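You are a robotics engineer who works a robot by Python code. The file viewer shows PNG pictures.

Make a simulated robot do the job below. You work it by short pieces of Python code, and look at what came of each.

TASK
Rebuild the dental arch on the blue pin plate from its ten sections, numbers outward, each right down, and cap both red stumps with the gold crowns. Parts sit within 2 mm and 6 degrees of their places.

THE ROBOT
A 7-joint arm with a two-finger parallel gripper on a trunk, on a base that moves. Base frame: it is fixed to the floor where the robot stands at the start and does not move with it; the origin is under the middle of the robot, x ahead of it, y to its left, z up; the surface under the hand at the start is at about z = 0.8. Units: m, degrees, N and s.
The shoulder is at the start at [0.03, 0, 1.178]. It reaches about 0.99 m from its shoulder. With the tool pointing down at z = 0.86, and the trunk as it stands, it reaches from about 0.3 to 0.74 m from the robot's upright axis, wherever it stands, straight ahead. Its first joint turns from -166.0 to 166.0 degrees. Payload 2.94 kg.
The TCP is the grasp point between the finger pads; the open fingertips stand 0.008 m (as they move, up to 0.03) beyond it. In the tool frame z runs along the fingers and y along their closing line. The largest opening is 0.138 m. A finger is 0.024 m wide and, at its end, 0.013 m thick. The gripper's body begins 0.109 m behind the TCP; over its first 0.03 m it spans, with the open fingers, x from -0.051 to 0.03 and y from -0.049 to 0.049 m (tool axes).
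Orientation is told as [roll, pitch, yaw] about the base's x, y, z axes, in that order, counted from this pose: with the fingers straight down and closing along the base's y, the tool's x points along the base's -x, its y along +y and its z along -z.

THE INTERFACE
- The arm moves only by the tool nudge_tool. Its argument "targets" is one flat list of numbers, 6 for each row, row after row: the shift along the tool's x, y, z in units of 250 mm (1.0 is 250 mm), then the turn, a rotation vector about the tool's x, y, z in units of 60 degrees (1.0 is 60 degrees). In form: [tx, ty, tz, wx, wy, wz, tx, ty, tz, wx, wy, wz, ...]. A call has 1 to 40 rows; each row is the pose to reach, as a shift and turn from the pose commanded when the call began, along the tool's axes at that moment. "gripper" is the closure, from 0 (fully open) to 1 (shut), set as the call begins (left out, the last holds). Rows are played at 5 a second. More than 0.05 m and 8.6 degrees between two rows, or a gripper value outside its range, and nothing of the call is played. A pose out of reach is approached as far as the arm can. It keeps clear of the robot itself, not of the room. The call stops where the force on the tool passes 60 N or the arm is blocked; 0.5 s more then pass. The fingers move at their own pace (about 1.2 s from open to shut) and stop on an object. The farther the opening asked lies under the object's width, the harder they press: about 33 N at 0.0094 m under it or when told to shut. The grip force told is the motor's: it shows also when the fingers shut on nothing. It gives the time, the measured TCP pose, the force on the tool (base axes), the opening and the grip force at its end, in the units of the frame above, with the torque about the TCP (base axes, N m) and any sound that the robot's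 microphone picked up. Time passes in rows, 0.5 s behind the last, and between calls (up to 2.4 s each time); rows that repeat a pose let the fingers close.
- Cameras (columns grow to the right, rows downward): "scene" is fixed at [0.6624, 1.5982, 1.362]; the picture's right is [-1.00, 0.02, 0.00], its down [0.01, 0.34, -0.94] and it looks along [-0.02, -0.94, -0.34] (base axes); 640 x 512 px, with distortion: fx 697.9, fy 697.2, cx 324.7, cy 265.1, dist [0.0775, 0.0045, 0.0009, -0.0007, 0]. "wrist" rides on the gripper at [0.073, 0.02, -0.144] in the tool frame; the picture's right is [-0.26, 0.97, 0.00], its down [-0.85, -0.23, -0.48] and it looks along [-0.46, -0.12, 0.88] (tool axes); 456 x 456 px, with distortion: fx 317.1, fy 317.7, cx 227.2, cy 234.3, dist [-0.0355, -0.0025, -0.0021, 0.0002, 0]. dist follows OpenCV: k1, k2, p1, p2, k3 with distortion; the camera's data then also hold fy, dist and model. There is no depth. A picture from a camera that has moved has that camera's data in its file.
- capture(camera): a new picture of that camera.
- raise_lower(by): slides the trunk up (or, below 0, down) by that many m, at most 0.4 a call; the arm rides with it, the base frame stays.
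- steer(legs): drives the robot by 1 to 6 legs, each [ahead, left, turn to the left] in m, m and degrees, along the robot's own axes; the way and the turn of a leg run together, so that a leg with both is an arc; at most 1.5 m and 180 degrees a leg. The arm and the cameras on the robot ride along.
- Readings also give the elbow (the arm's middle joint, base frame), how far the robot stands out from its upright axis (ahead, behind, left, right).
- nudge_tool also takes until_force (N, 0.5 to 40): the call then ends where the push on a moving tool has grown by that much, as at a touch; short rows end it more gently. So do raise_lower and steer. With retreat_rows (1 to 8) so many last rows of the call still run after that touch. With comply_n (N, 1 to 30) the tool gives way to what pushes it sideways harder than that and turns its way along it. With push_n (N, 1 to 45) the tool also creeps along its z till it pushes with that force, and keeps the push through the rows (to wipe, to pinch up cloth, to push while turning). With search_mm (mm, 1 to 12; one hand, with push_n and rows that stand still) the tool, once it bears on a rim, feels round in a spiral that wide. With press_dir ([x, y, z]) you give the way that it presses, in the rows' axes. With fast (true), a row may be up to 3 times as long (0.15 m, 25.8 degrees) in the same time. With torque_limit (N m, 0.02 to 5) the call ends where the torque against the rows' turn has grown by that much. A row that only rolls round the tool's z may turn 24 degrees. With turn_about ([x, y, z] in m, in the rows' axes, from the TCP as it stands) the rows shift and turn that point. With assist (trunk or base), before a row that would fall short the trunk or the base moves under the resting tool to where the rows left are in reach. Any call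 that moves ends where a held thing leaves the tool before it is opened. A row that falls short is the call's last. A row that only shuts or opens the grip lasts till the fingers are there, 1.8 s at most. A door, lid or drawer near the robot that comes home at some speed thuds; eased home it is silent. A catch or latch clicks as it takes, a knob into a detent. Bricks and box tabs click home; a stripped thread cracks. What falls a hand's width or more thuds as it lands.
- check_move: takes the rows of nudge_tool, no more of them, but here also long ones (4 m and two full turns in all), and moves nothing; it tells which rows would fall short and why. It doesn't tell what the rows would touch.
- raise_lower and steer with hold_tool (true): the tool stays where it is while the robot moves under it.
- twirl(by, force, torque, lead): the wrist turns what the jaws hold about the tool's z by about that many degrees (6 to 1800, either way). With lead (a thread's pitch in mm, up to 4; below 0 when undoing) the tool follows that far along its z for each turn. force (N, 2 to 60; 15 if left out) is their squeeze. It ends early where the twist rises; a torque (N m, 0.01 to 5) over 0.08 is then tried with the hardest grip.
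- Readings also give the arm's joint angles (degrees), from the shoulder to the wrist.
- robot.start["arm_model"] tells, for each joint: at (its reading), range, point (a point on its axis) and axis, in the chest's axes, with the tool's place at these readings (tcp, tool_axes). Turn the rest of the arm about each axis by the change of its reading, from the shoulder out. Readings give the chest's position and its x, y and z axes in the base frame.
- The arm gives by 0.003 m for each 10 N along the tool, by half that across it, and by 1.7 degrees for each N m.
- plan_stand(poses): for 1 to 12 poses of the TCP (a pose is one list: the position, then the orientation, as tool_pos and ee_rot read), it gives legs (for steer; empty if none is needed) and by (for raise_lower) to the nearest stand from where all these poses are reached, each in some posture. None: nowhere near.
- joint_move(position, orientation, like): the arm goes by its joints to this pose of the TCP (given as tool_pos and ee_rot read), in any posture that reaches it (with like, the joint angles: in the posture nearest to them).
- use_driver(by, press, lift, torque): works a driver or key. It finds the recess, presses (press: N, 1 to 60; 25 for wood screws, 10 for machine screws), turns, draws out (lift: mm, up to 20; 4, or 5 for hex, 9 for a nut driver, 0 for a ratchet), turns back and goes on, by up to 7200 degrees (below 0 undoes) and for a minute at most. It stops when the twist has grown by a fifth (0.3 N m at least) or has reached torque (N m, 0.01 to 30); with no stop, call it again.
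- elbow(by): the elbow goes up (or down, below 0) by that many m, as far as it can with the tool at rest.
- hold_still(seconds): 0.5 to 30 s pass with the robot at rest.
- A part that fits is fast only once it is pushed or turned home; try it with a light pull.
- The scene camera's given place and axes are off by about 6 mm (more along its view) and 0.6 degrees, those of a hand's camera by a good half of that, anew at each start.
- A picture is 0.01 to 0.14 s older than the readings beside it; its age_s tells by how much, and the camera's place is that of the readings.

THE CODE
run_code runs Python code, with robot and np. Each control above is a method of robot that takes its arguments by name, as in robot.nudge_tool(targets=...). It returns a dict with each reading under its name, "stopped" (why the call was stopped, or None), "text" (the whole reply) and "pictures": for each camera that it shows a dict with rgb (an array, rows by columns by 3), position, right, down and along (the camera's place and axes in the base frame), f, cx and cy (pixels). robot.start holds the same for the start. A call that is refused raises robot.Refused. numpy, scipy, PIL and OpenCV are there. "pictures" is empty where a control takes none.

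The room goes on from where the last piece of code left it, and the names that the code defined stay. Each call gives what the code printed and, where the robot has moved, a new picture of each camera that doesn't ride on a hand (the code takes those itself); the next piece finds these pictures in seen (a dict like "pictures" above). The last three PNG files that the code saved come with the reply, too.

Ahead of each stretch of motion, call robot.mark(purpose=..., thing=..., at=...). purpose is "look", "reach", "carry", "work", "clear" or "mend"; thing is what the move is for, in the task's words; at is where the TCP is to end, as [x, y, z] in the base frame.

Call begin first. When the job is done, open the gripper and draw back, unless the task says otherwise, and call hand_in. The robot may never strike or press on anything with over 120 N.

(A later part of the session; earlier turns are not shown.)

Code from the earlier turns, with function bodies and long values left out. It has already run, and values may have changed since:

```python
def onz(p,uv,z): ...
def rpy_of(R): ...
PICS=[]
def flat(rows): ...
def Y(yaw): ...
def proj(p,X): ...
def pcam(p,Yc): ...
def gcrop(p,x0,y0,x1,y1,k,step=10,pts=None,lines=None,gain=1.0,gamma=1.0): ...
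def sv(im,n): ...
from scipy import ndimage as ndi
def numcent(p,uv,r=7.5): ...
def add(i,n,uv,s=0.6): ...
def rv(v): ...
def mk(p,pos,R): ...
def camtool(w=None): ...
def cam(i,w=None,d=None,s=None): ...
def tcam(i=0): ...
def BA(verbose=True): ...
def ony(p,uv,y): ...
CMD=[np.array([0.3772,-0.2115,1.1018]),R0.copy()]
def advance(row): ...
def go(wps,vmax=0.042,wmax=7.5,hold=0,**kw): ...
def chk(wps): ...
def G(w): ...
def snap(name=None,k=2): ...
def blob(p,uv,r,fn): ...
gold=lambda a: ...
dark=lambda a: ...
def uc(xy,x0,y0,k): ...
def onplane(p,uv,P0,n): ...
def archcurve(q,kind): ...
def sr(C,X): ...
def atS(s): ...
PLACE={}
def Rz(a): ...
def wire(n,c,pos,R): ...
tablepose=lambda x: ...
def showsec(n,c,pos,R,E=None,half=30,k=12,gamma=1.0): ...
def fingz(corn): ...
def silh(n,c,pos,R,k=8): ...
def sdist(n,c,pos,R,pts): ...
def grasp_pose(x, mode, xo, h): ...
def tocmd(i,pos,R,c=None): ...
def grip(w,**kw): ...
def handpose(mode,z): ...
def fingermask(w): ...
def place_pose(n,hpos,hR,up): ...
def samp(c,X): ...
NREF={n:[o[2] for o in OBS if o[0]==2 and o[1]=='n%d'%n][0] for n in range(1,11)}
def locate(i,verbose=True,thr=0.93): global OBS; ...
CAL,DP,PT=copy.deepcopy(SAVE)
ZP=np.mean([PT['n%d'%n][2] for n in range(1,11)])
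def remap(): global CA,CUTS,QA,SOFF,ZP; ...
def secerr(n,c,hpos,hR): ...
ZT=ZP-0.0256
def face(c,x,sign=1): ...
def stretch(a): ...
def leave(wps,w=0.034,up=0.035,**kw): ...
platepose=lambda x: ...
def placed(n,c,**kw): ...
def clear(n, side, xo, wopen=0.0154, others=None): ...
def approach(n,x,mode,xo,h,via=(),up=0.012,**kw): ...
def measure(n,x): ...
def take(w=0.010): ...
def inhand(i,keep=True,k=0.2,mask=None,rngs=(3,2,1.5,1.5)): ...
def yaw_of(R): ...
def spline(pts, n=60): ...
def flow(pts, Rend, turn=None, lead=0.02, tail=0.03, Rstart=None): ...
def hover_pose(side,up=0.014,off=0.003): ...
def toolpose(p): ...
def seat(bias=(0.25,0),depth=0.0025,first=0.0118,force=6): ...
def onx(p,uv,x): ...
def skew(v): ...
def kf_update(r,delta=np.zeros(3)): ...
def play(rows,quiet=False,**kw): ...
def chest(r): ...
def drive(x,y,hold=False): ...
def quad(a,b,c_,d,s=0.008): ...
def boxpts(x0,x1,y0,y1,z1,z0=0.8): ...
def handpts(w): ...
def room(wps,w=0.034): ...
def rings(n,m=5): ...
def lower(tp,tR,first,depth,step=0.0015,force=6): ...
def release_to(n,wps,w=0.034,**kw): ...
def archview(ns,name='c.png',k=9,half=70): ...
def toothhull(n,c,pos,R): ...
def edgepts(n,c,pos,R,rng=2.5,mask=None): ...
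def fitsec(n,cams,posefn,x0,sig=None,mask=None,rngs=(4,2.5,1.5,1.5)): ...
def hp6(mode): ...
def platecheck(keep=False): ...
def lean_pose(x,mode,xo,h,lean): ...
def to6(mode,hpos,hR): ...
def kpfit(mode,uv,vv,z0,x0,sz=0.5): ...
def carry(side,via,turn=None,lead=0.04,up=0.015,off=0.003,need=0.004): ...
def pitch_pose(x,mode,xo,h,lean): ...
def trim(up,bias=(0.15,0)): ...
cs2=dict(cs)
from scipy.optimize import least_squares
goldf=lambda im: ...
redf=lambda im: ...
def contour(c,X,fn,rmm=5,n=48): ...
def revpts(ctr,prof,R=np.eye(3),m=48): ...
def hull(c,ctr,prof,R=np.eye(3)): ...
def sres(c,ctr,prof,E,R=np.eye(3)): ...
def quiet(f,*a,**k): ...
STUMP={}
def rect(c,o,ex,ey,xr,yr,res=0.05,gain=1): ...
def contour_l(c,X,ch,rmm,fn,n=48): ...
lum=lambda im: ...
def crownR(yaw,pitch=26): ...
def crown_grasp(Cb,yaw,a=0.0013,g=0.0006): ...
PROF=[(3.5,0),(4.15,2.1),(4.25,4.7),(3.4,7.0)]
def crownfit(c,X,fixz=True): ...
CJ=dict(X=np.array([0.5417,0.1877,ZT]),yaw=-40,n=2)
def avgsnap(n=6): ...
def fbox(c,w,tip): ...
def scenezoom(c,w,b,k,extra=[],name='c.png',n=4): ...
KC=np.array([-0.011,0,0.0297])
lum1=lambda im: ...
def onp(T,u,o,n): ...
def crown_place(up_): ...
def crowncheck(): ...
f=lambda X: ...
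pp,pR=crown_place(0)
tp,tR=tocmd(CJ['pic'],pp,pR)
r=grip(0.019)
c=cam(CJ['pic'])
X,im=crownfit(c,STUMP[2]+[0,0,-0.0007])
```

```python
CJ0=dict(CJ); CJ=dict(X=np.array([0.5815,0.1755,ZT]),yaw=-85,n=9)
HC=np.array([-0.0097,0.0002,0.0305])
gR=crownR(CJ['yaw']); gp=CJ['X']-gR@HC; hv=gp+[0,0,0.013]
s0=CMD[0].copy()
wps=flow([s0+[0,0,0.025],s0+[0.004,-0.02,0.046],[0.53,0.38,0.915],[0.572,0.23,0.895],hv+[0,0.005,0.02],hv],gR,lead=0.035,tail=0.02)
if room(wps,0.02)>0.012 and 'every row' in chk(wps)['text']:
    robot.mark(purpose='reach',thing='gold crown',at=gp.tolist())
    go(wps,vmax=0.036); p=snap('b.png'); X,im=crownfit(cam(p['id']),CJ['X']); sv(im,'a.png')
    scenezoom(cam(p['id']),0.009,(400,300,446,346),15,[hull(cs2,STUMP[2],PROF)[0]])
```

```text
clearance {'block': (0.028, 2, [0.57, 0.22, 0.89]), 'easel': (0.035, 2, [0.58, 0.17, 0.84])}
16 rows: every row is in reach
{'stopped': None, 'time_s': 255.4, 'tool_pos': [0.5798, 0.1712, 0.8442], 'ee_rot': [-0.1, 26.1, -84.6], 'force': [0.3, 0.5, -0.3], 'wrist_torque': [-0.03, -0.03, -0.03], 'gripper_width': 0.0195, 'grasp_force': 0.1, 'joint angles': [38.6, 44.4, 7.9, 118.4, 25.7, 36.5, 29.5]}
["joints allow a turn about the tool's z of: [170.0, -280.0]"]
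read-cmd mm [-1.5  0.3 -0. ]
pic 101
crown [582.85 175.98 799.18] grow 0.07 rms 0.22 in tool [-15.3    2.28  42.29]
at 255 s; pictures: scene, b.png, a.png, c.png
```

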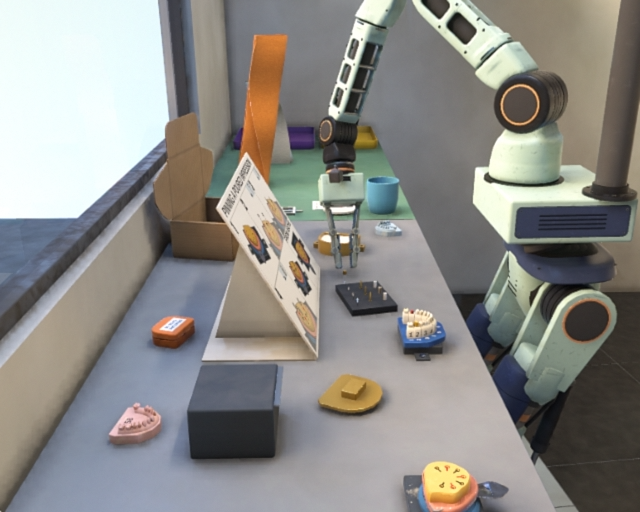

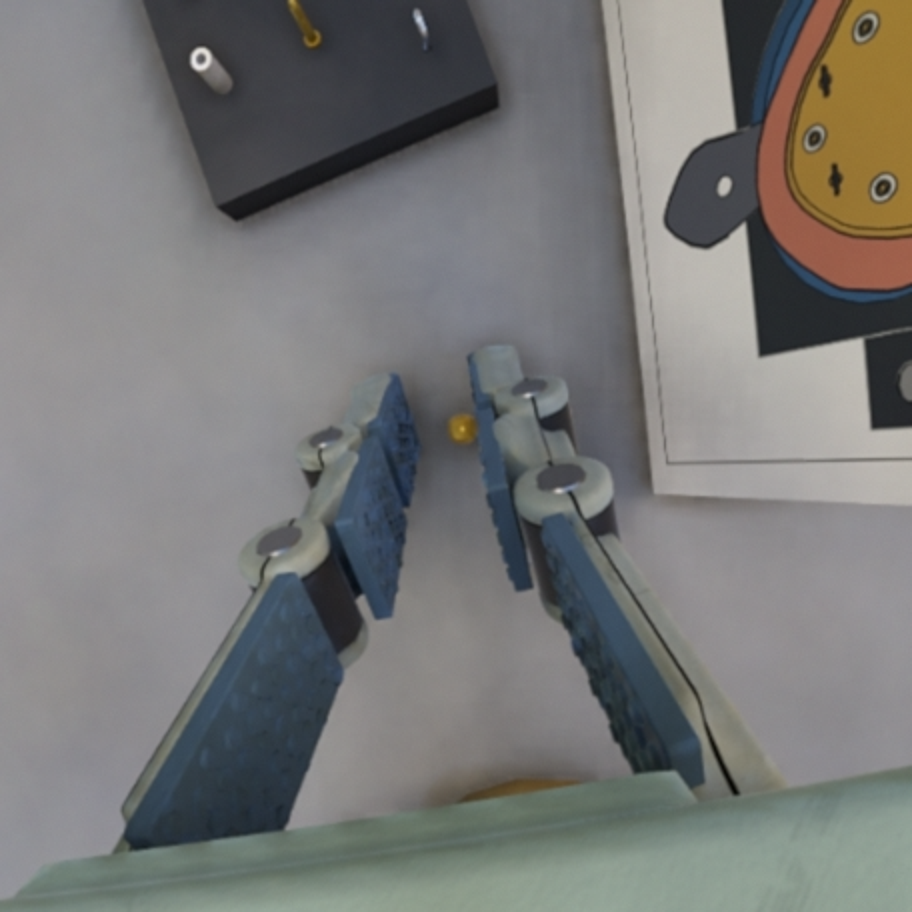

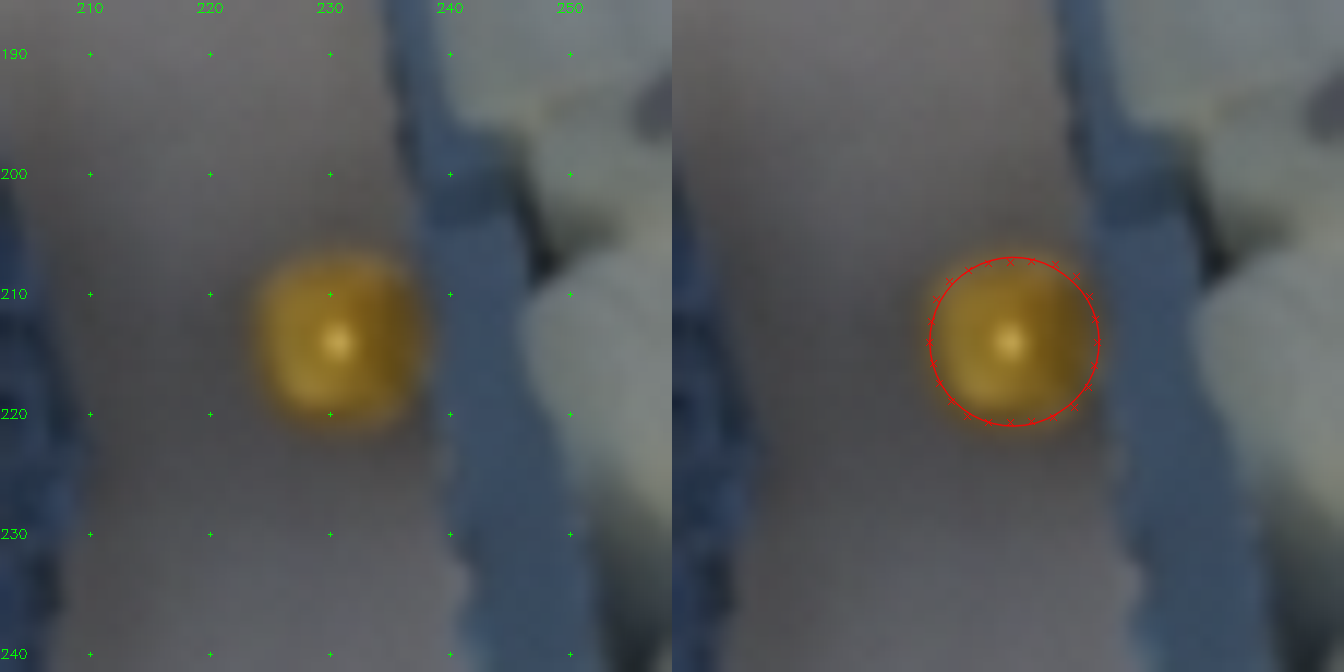

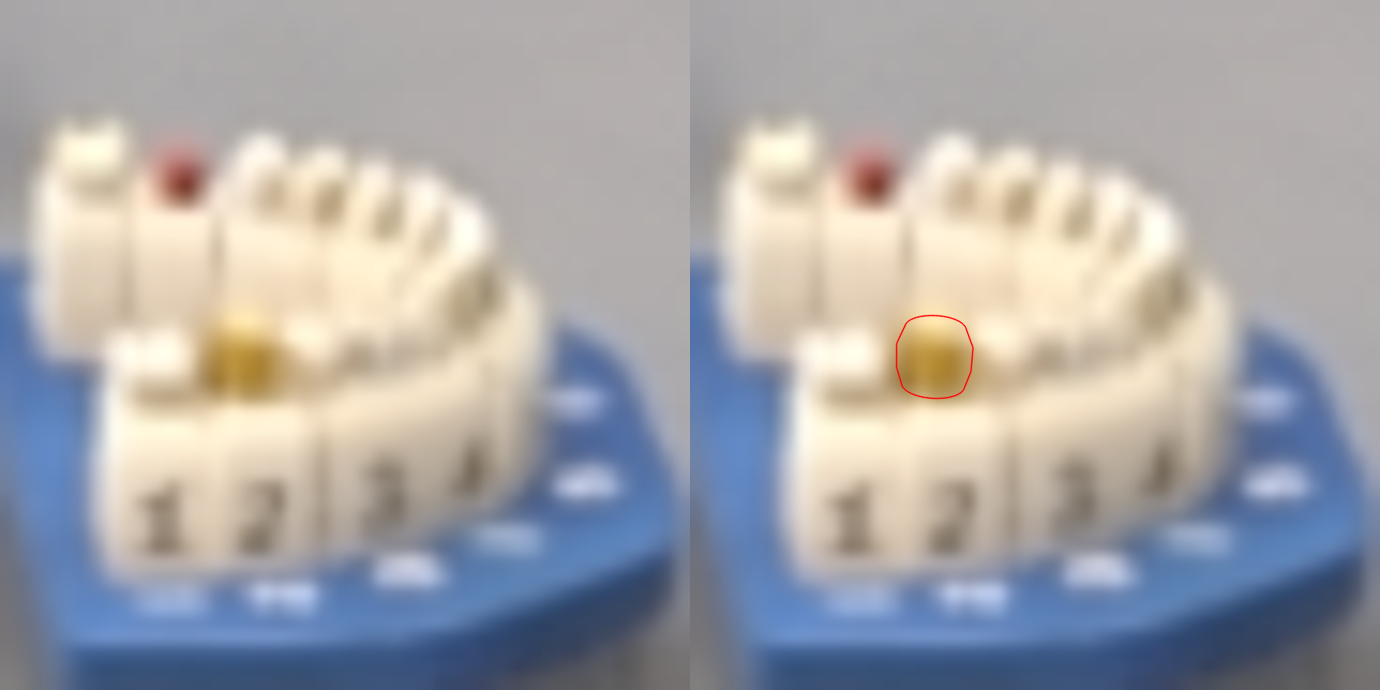

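```python
p=snap(); X,im=crownfit(cam(p['id']),X); CJ['X']=X
gp=X-gR@HC; tp,tR=tocmd(p['id'],gp,gR); print(tp)
r=go([(tp+[0,0,0.007],tR),(tp-[0,0,0.0003],tR)],vmax=0.003,until_force=2.5,gripper=G(0.0155))
p=snap(); c=cam(p['id']); X,im=crownfit(c,X); sv(im,'a.png'); print('corner gap',((c['tp']+c['tR']@KC)[2]-ZT)*1000); CJ.update(X=X,pic=p['id'])
scenezoom(c,0.0155,(326,250,362,284),20,[hull(cs2,X,PROF)[0]])
```

```text
pic 102
crown [582.83 175.99 799.18] grow 0.05 rms 0.22 in tool [-15.29   2.26  42.3 ]
[0.5833 0.1713 0.8312]
{'stopped': None, 'time_s': 257.0, 'tool_pos': [0.5834, 0.1719, 0.8309], 'ee_rot': [0.1, 26.0, -85.0], 'force': [0.3, 0.4, -0.6], 'wrist_torque': [0.0, 0.02, 0.0], 'gripper_width': 0.0157, 'grasp_force': 0.1, 'joint angles': [38.5, 46.4, 8.1, 117.6, 26.1, 35.2, 29.2]}
["joints allow a turn about the tool's z of: [170.0, -280.0]"]
read-cmd mm [ 0.   0.5 -0.1]
pic 103
crown [582.31 175.46 799.18] grow 0.15 rms 0.23 in tool [-10.18  -0.71  30.08]
corner gap -0.021833602439680355
at 257 s; pictures: scene, a.png, c.png
```

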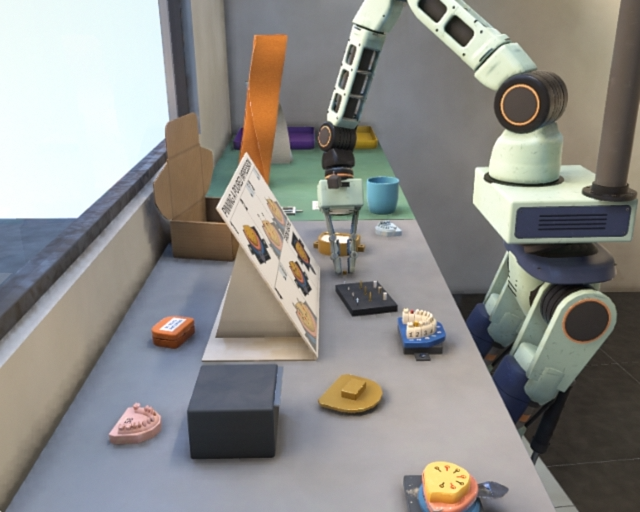

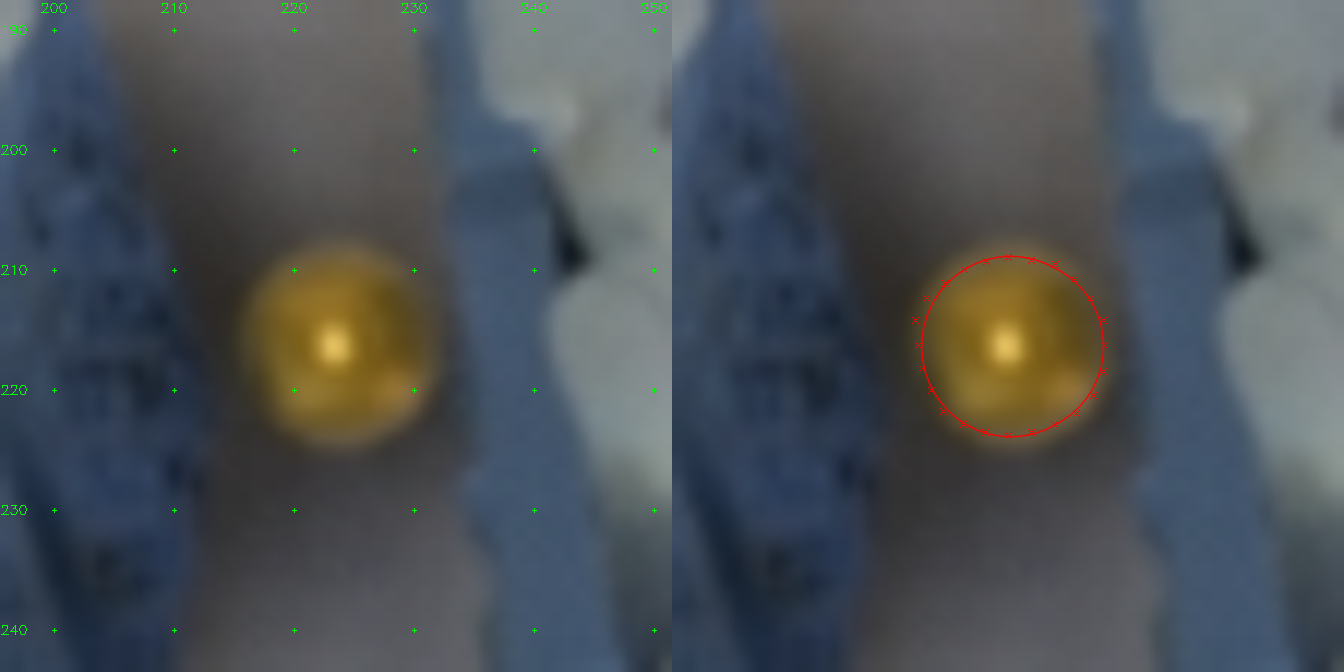

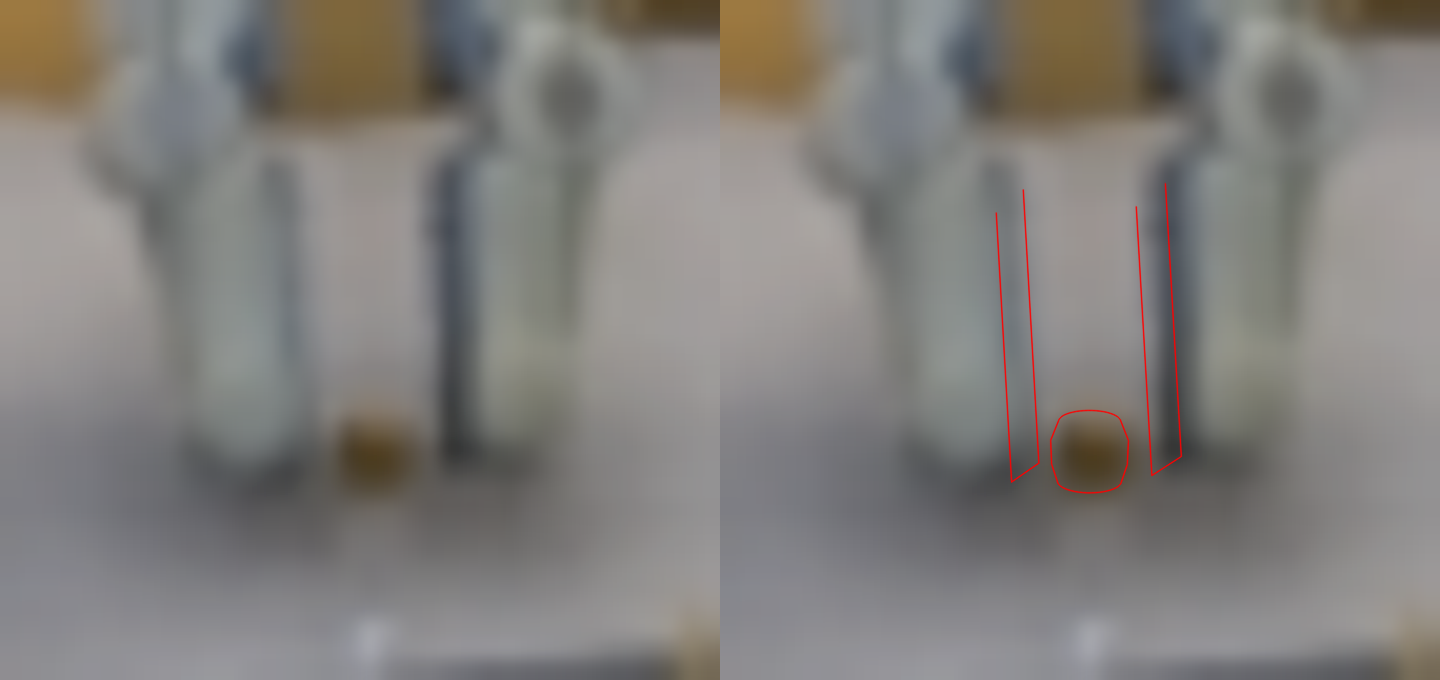

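```python
c=cam(CJ['pic']); h0=c['tR'].T@(CJ['X']-c['tp']); hR=c['tR'].T.copy(); up=hR[:,2]; u0=blob(PICS[CJ['pic']],[223.3,216.3],2.5,lum1)
r=grip(0.0045)
p=avgsnap(); T=tcam(p['id']); u1=blob(p,[224.5,215.7],2.0,lambda im:im[...,0])
CJ.update(h=h0+onp(T,u1,h0+up*0.006,up)-onp(T,u0,h0+up*0.006,up),hR=hR,u=u1); print(u0,u1,CJ['h']*1000)
b=(197,188,253,244)
sv(np.hstack([gcrop(T,*b,12,gamma=0.6),gcrop(T,*b,12,step=0,gamma=0.6,lines=[hull(T,CJ['h'],PROF,CJ['hR'])[0]])]),'a.png')
c=cam(p['id']); scenezoom(c,0.009,(326,250,362,284),20,[hull(cs2,CJ['X'],PROF)[0]])
```

```text
{'stopped': None, 'time_s': 257.8, 'tool_pos': [0.583, 0.172, 0.8307], 'ee_rot': [0.0, 26.0, -85.0], 'force': [-0.4, 0.6, 0.4], 'wrist_torque': [-0.01, -0.01, -0.01], 'gripper_width': 0.0094, 'grasp_force': 22.9, 'joint angles': [38.5, 46.4, 8.1, 117.7, 26.1, 35.1, 29.2]}
['mean force: [-0.11, -0.16, 0.0]', "joints allow a turn about the tool's z of: [170.0, -280.0]"]
read-cmd mm [-0.3  0.5 -0.3]
pic 104
[223.4086 216.1395] [225.1117 216.2287] [-10.4249   0.2149  29.956 ]
at 258 s; pictures: scene, a.png, c.png
```

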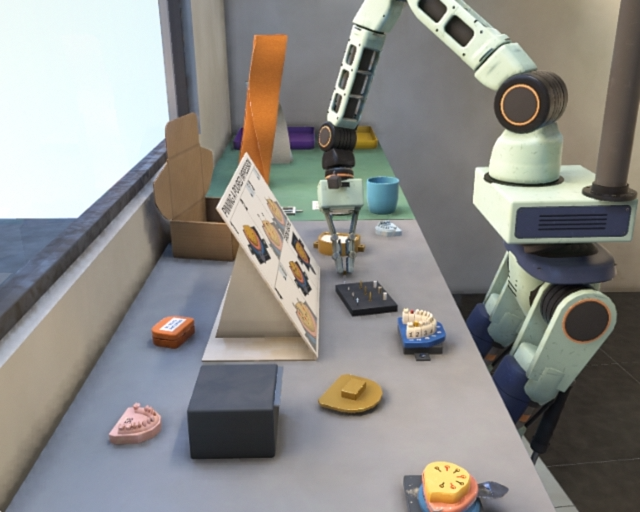

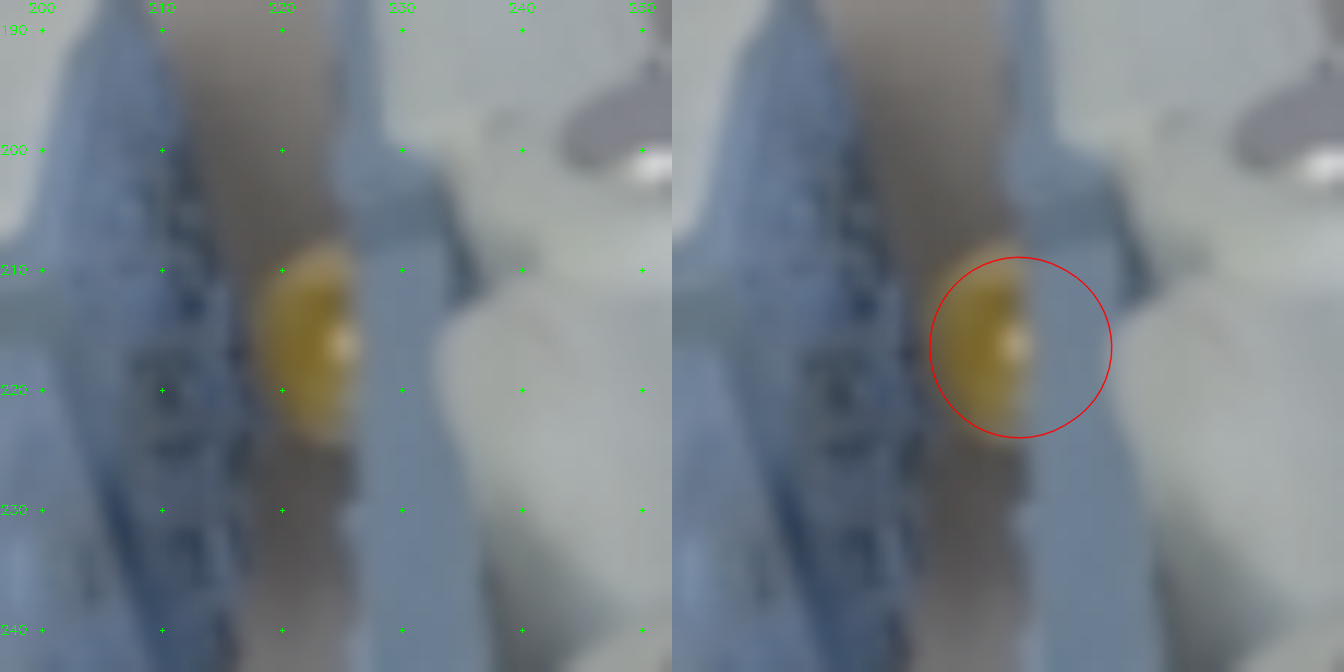

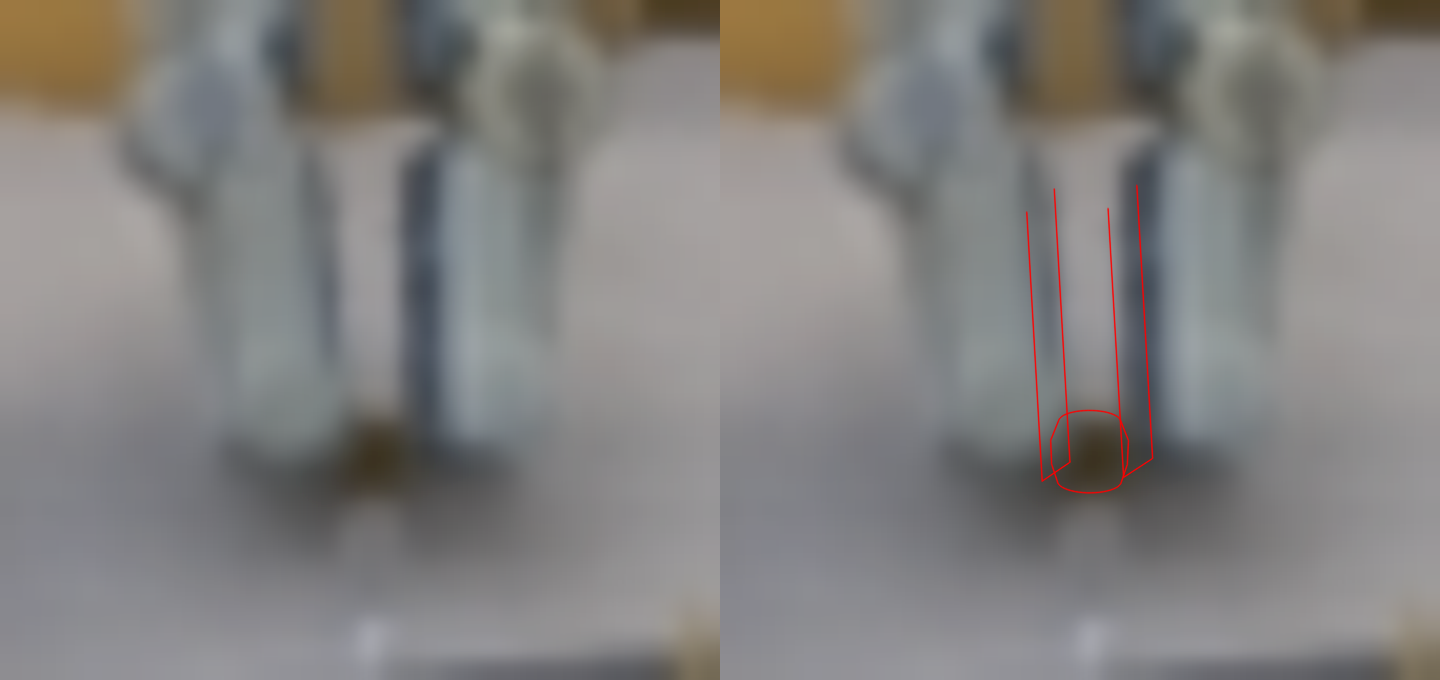

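```python
STUMP[9][2]=0.8428
pp,pR=crown_place(0.014); print(pp,rpy_of(pR))
wps=flow([CMD[0]+[0,0,0.035],[0.565,0.235,0.895],[0.51,0.39,0.92],pp+[0,-0.004,0.025],pp],pR,lead=0.03)
if room(wps,0.009)>0.015 and 'every row' in chk(wps)['text']:
    robot.mark(purpose='carry',thing='gold crown',at=crown_place(0)[0].tolist())
    go(wps,vmax=0.034); e=crowncheck()
```

```text
[0.4839 0.4799 0.8883] [ -0.0101  25.9883 -16.0292]
clearance {'easel': (0.035, 2, [0.58, 0.17, 0.84]), 'block': (0.029, 2, [0.57, 0.23, 0.89])}
13 rows: every row is in reach
{'stopped': None, 'time_s': 260.8, 'tool_pos': [0.4846, 0.48, 0.8886], 'ee_rot': [0.3, 26.1, -16.0], 'force': [0.3, 0.1, 0.1], 'wrist_torque': [0.02, 0.05, -0.02], 'gripper_width': 0.0094, 'grasp_force': 22.2, 'joint angles': [-6.3, 39.1, 23.1, 122.1, 5.2, 40.6, 38.7]}
["joints allow a turn about the tool's z of: [180.0, -270.0]"]
read-cmd mm [0.5 0.1 0. ]
pic 105
no numbers
crown off (out,along,up) [-0.11  0.24 13.97] tilt [ 0.03 -0.06] glint [224.49 216.77] was [225.11 216.23]
at 261 s; pictures: scene, b.png, a.png
```

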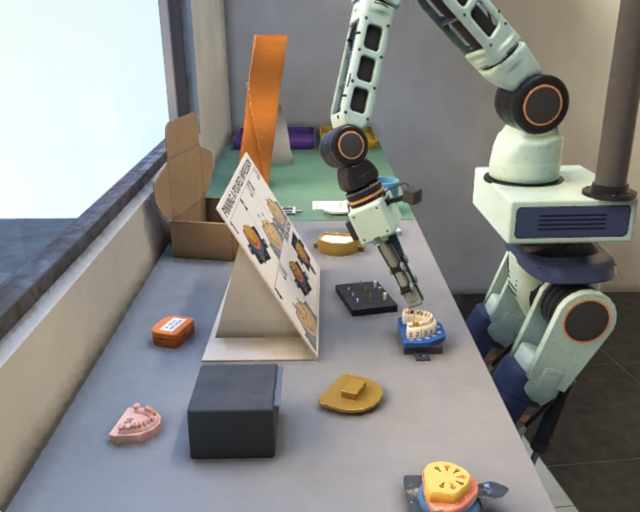

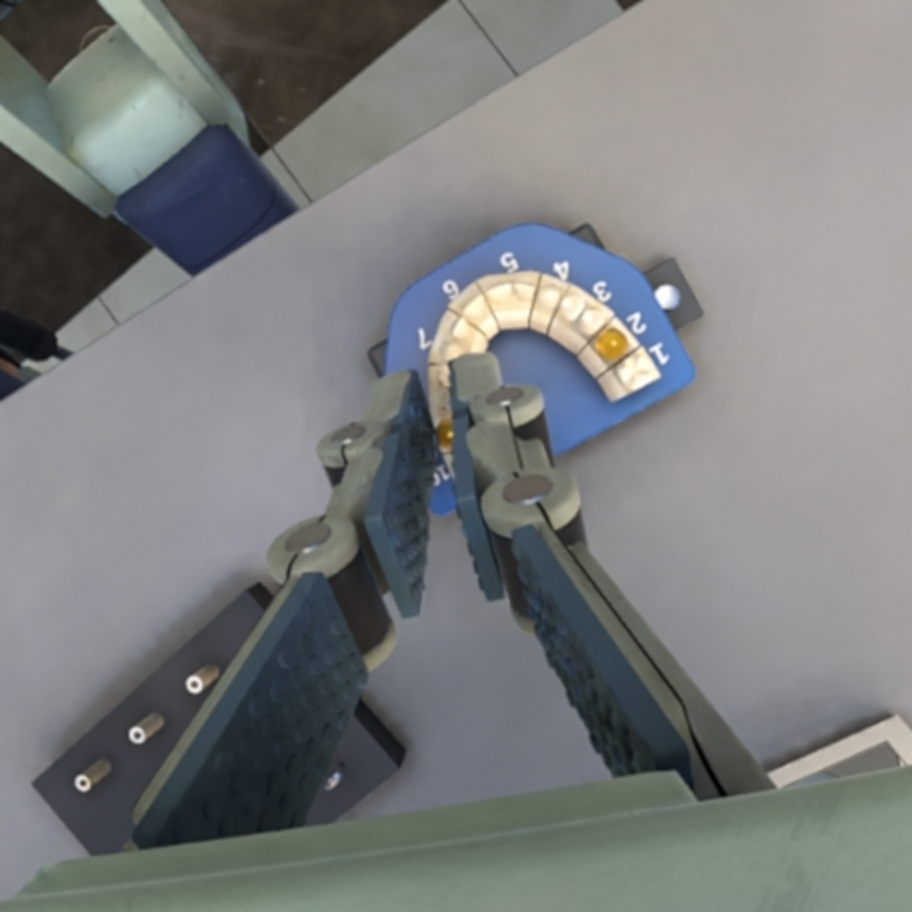

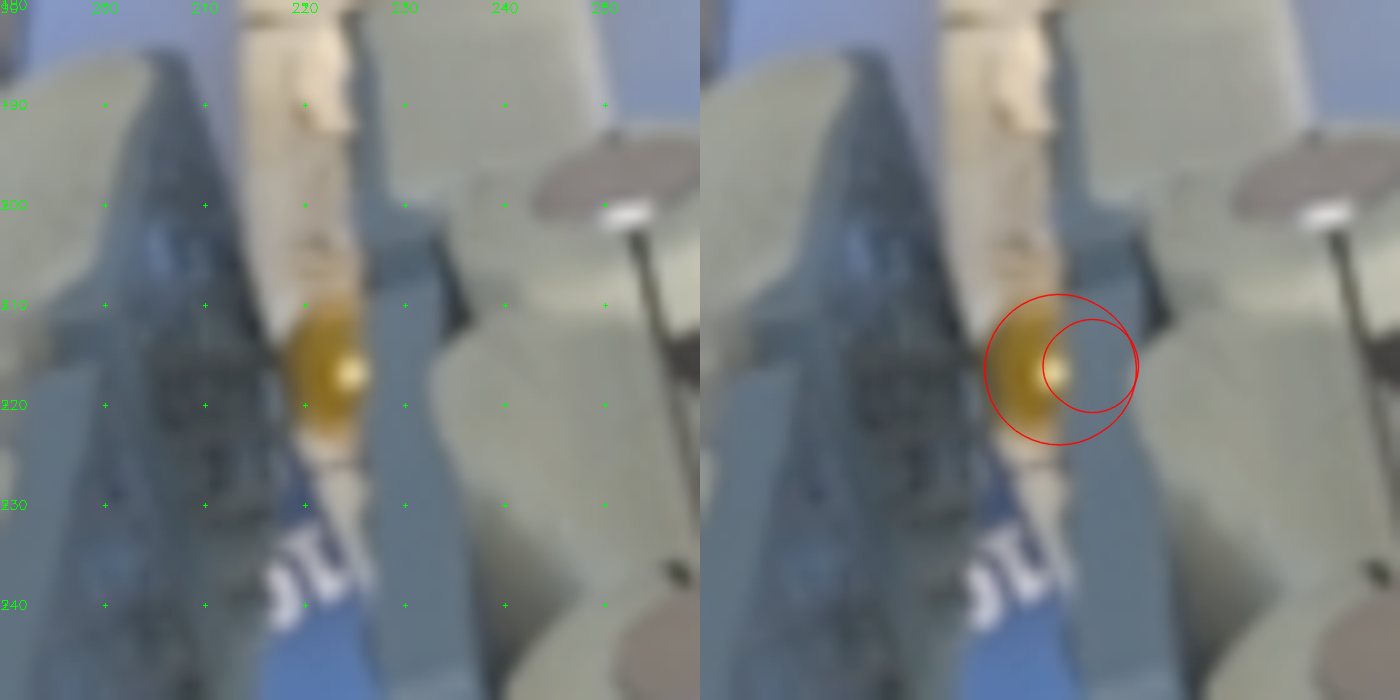

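```python
def locate(i,verbose=True,thr=0.93):
    DP[i]=np.zeros(6); c2=cam(2); c=cam(i); got=[]
    g=c['rgb'].astype(np.float32); bad=ndi.distance_transform_edt(~ndi.binary_opening((g[...,0]-g[...,2])>8,iterations=1)); g=ndi.spline_filter(0.5*g[...,0]+0.5*g[...,1])
    for n in range(1,11):
        X0=onz(c2,NREF[n],ZP)[0]
        a,b=np.meshgrid(np.arange(-4.4,4.5,0.4),np.arange(-4.8,4.9,0.4) if n==10 else np.arange(-3.4,3.5,0.4))
        X=X0+np.c_[a.ravel(),b.ravel(),0*a.ravel()]/1000; ref0=samp(c2,X); uv0=proj(c,X); d=np.array([50.,50.])
        if uv0.min()<3 or uv0.max()>452: continue
        ncc=0
        for it in range(2):
            m=ndi.map_coordinates(bad,[uv0[:,1]+d[1]-50,uv0[:,0]+d[0]-50],order=1)>2.2
            if m.mean()<0.5: ncc=0; break
            uv=uv0[m]; ref=(ref0[m]-ref0[m].mean())/ref0[m].std()
            def res(d):
                v=ndi.map_coordinates(g,[uv[:,1]+d[1]-50,uv[:,0]+d[0]-50],order=3,prefilter=False,mode='nearest'); return (v-v.mean())/(v.std()+1e-6)-ref
            if it==0: d=np.array(min(((dx+50,dy+50) for dx in range(-4,5) for dy in range(-4,5)),key=lambda d:(res(d)**2).sum()),float)
            so=least_squares(res,d,diff_step=1e-3); ncc=1-np.mean(so.fun**2)/2; d=so.x
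        if ncc>thr: got.append((n,X0,proj(c,X0)[0]+d-50,ncc))
    if not got: print('no numbers'); return cam(i)
    X=np.array([g_[1] for g_ in got]);U=np.array([g_[2] for g_ in got])
    so=least_squares(lambda d:np.r_[((proj(cam(i,d=d),X)-U)/0.15).ravel(),d/[.8,.8,.6,.12,.12,.12]],np.zeros(6),loss='soft_l1',f_scale=2); DP[i]=so.x
    if verbose: print('numbers',[(g_[0],round(float(g_[3]),3)) for g_ in got],'dp',so.x.round(2),'res px',(so.fun[:-6]*0.15).round(2))
    return cam(i)
e=crowncheck(); c=cam(CJ['pic'])
L=[hull(c,STUMP[2]-[0,0,0.0007],PROF)[0]]
for n in range(1,11):
    W=wire(n,c,PLACE[n][0],Rz(PLACE[n][1])); L+=[W[0][1:7],W[1][1:7]]
sv(gcrop(c,180,115,360,255,8,step=0,lines=L),'b.png')
```

```text
pic 106
numbers [(1, 0.991), (2, 0.992), (3, 0.993), (4, 0.994), (5, 0.994), (6, 0.993), (7, 0.995)] dp [ 0.78 -0.5  -1.23 -0.03 -0.04  0.04] res px [-0.05 -0.05 -0.06 -0.02 -0.01 -0.01  0.   -0.02  0.08  0.    0.1   0.1  -0.05  0.01]
crown off (out,along,up) [ 0.21  1.15 12.74] tilt [-0.01 -0.02] glint [224.48 216.77] was [225.11 216.23]
at 261 s; pictures: a.png, b.png
```

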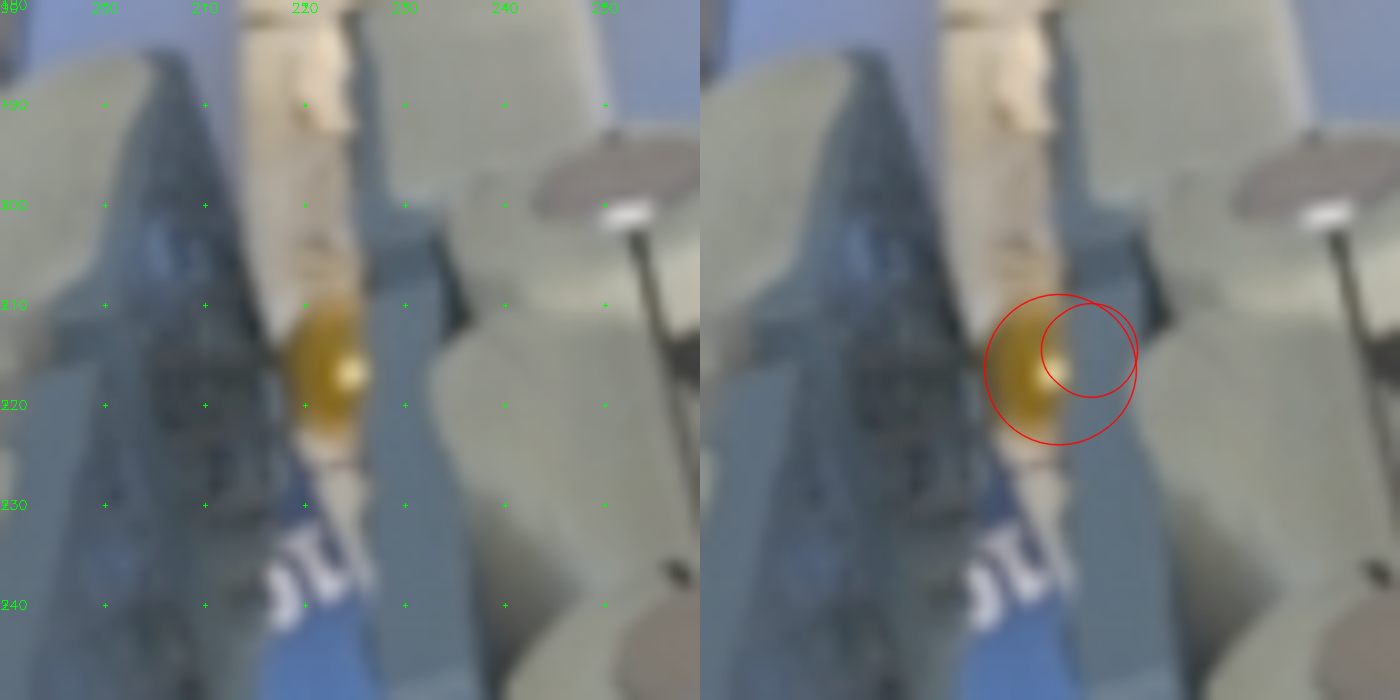

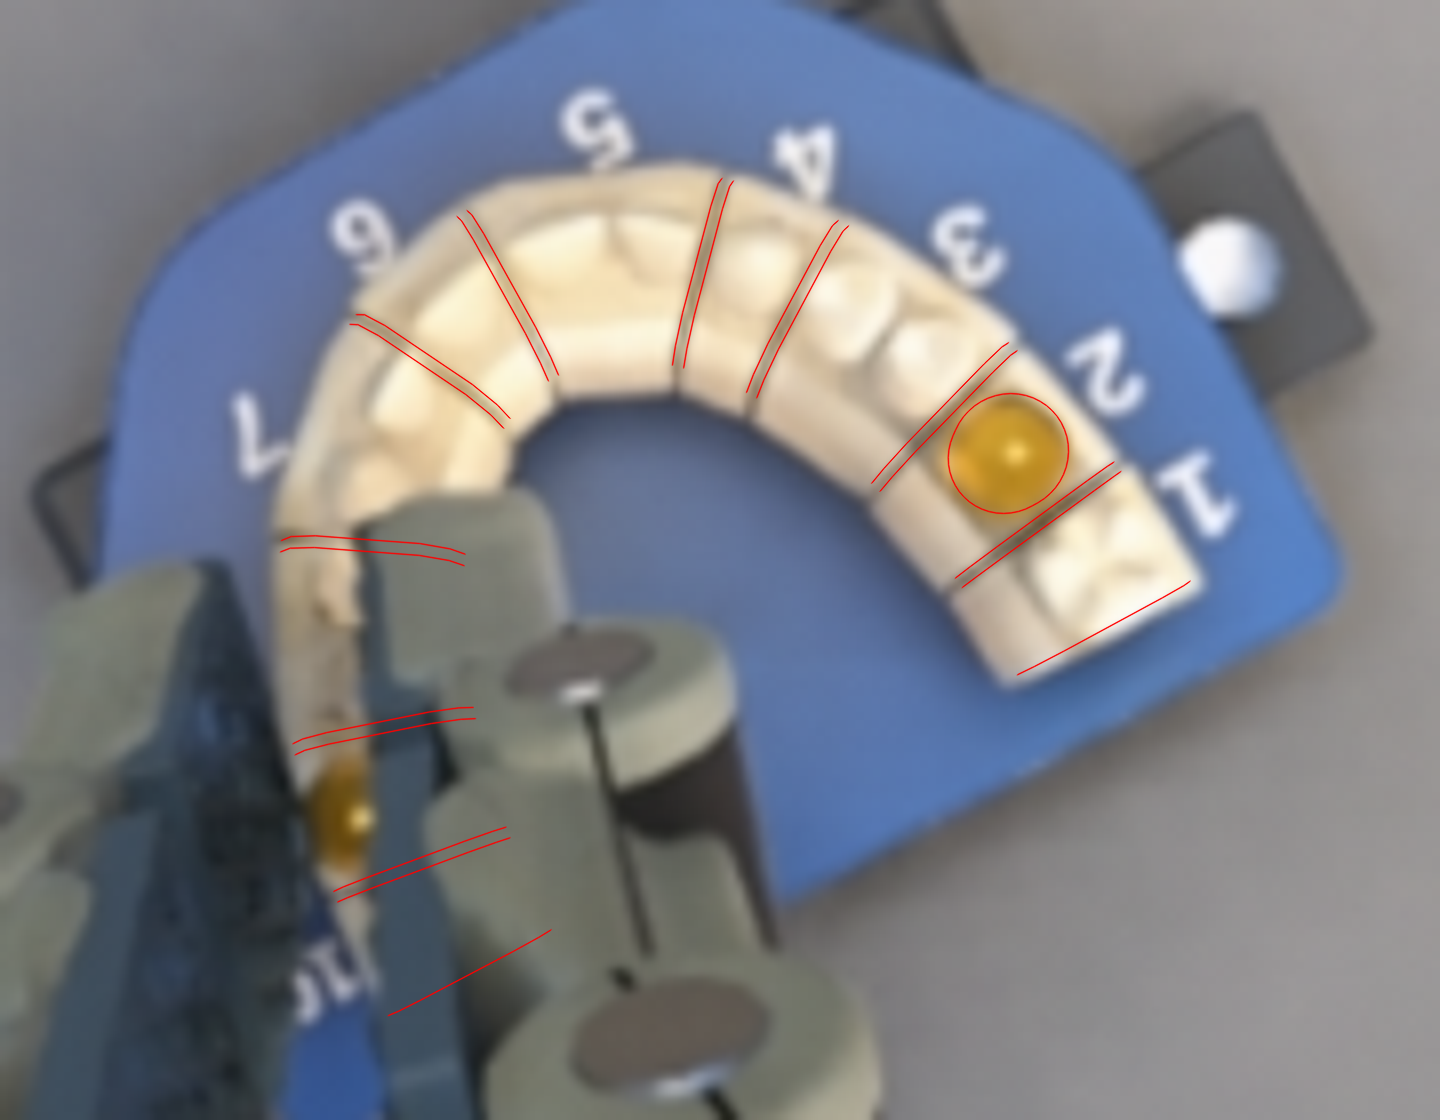

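```python
pp,pR=crown_place(0.006); tp,tR=tocmd(CJ['pic'],pp,pR)
r=go([(tp+[0,0,0.0035],tR),(tp,tR)],vmax=0.003,until_force=3)
e=crowncheck()
```

```text
{'stopped': None, 'time_s': 262.0, 'tool_pos': [0.4843, 0.4804, 0.8823], 'ee_rot': [-0.1, 25.9, -16.3], 'force': [-0.2, 0.3, -0.2], 'wrist_torque': [0.0, 0.02, 0.01], 'gripper_width': 0.0094, 'grasp_force': 22.6, 'joint angles': [-7.0, 39.9, 22.6, 122.0, 4.9, 39.8, 39.2]}
["joints allow a turn about the tool's z of: [180.0, -270.0]"]
read-cmd mm [ 1.  -0.   0.3]
pic 107
numbers [(1, 0.991), (2, 0.99), (3, 0.993), (4, 0.994), (5, 0.995), (6, 0.995), (7, 0.993)] dp [ 0.79 -0.7  -1.48 -0.05 -0.03 -0.04] res px [-0.07 -0.05 -0.05 -0.01  0.03  0.02  0.01  0.05  0.04  0.01  0.06  0.04 -0.03 -0.05]
crown off (out,along,up) [0.14 0.44 6.  ] tilt [-0.05  0.07] glint [224.49 216.75] was [225.11 216.23]
at 262 s; pictures: scene, b.png, a.png
```

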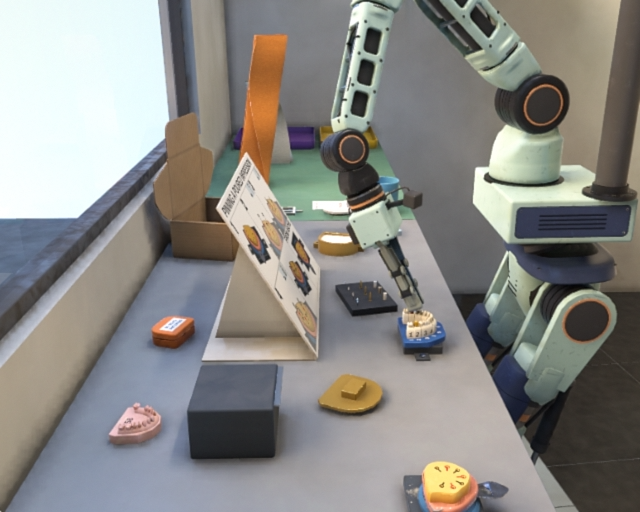

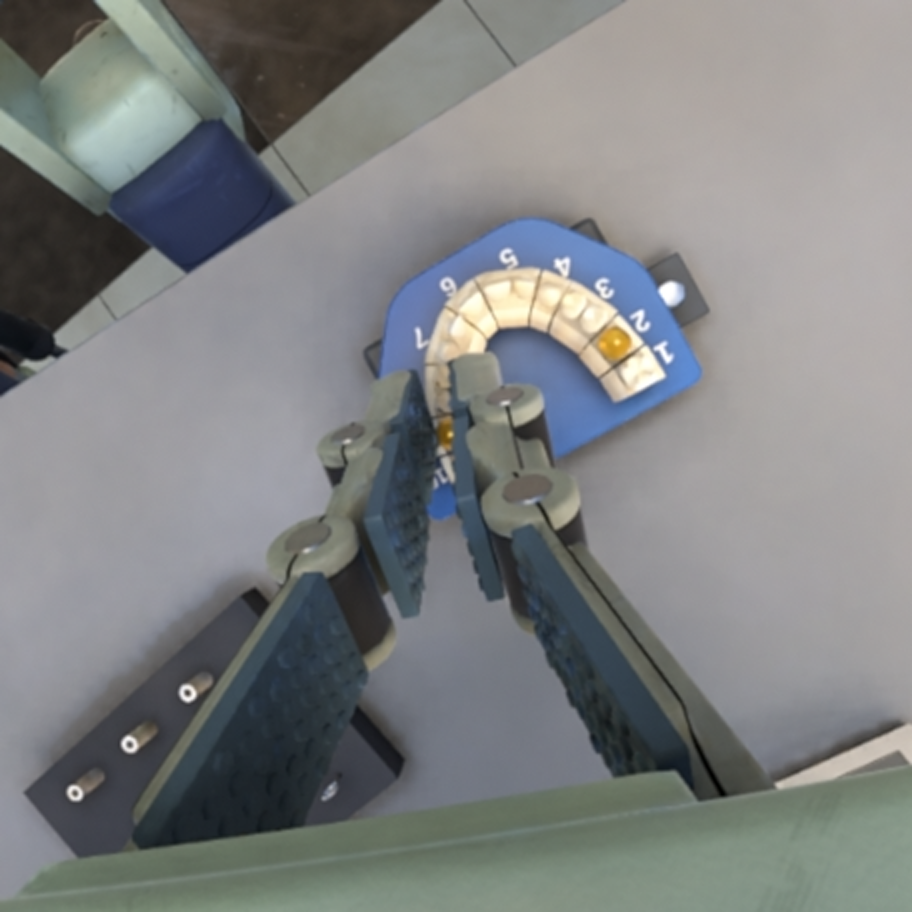

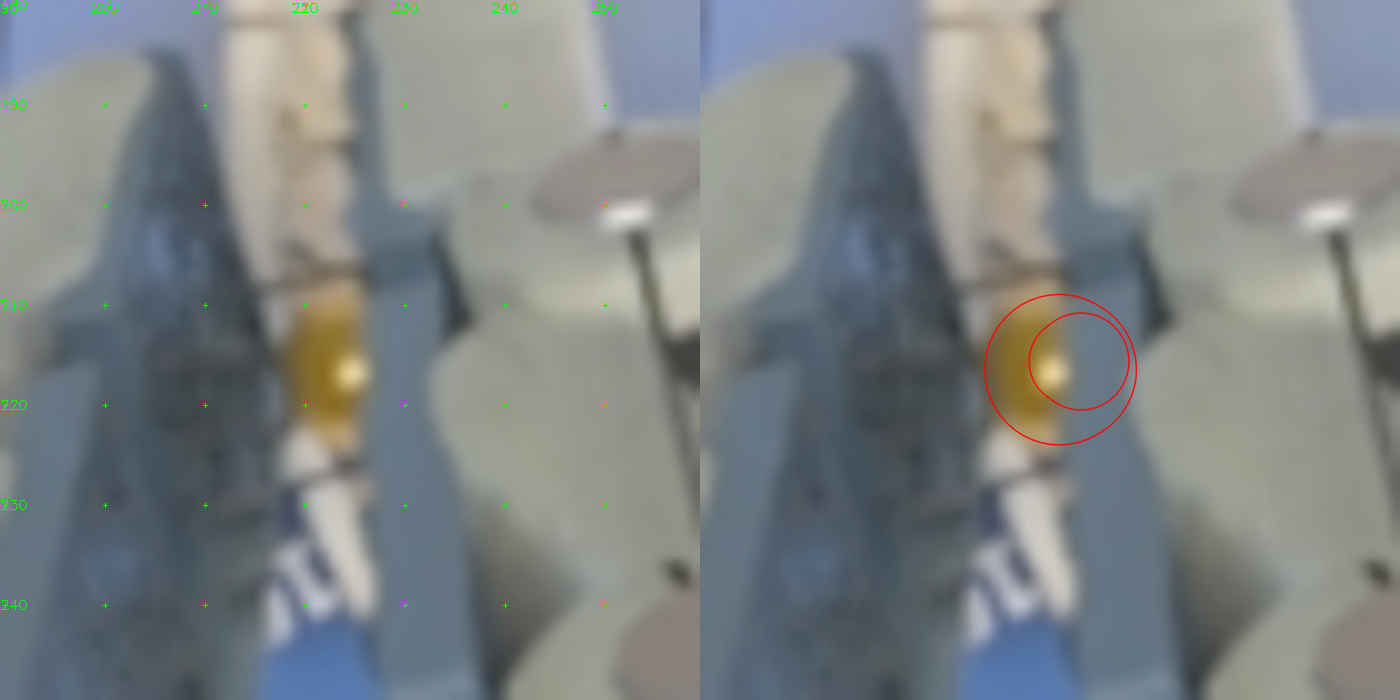

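```python
pp,pR=crown_place(0); tp,tR=tocmd(CJ['pic'],pp,pR)
r=lower(tp,tR,0.0056,0.002,step=0.0012,force=5); print([l for l in r['text'].split('\n') if 'sound' in l or 'click' in l])
e=crowncheck()
c=cam(CJ['pic']); scenezoom(c,0.009,(396,290,442,336),15,[hull(cs2,c['tp']+c['tR']@CJ['h'],PROF)[0]])
```

```text
{'stopped': "stopped in row 9: the force on the tool changed by as much as was asked; the commanded pose now lies on the row's line, as far along as the tool got", 'time_s': 264.4, 'tool_pos': [0.4827, 0.4808, 0.8749], 'ee_rot': [-0.1, 25.9, -16.3], 'force': [-0.3, 0.2, 0.5], 'wrist_torque': [-0.01, -0.02, 0.0], 'gripper_width': 0.0094, 'grasp_force': 22.2, 'joint angles': [-7.3, 40.7, 22.4, 122.0, 4.8, 39.0, 39.2]}
["joints allow a turn about the tool's z of: [180.0, -270.0]", "stopped in row 9: the force on the tool changed by as much as was asked; the commanded pose now lies on the row's line, as far along as the tool got"]
read-cmd mm [0. 0. 0.]
rows 9
above seat mm -1.1
[]
pic 108
numbers [(1, 0.989), (2, 0.991), (3, 0.993), (4, 0.994), (5, 0.99), (6, 0.995), (7, 0.991)] dp [ 0.79 -0.66 -0.17 -0.03 -0.01 -0.09] res px [-0.08  0.01  0.01  0.01  0.05  0.01  0.02 -0.01  0.04  0.04  0.02 -0.02 -0.07 -0.01]
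crown off (out,along,up) [-0.01 -0.26  0.12] tilt [0.02 0.01] glint [224.49 216.74] was [225.11 216.23]
at 264 s; pictures: scene, b.png, a.png, c.png
```

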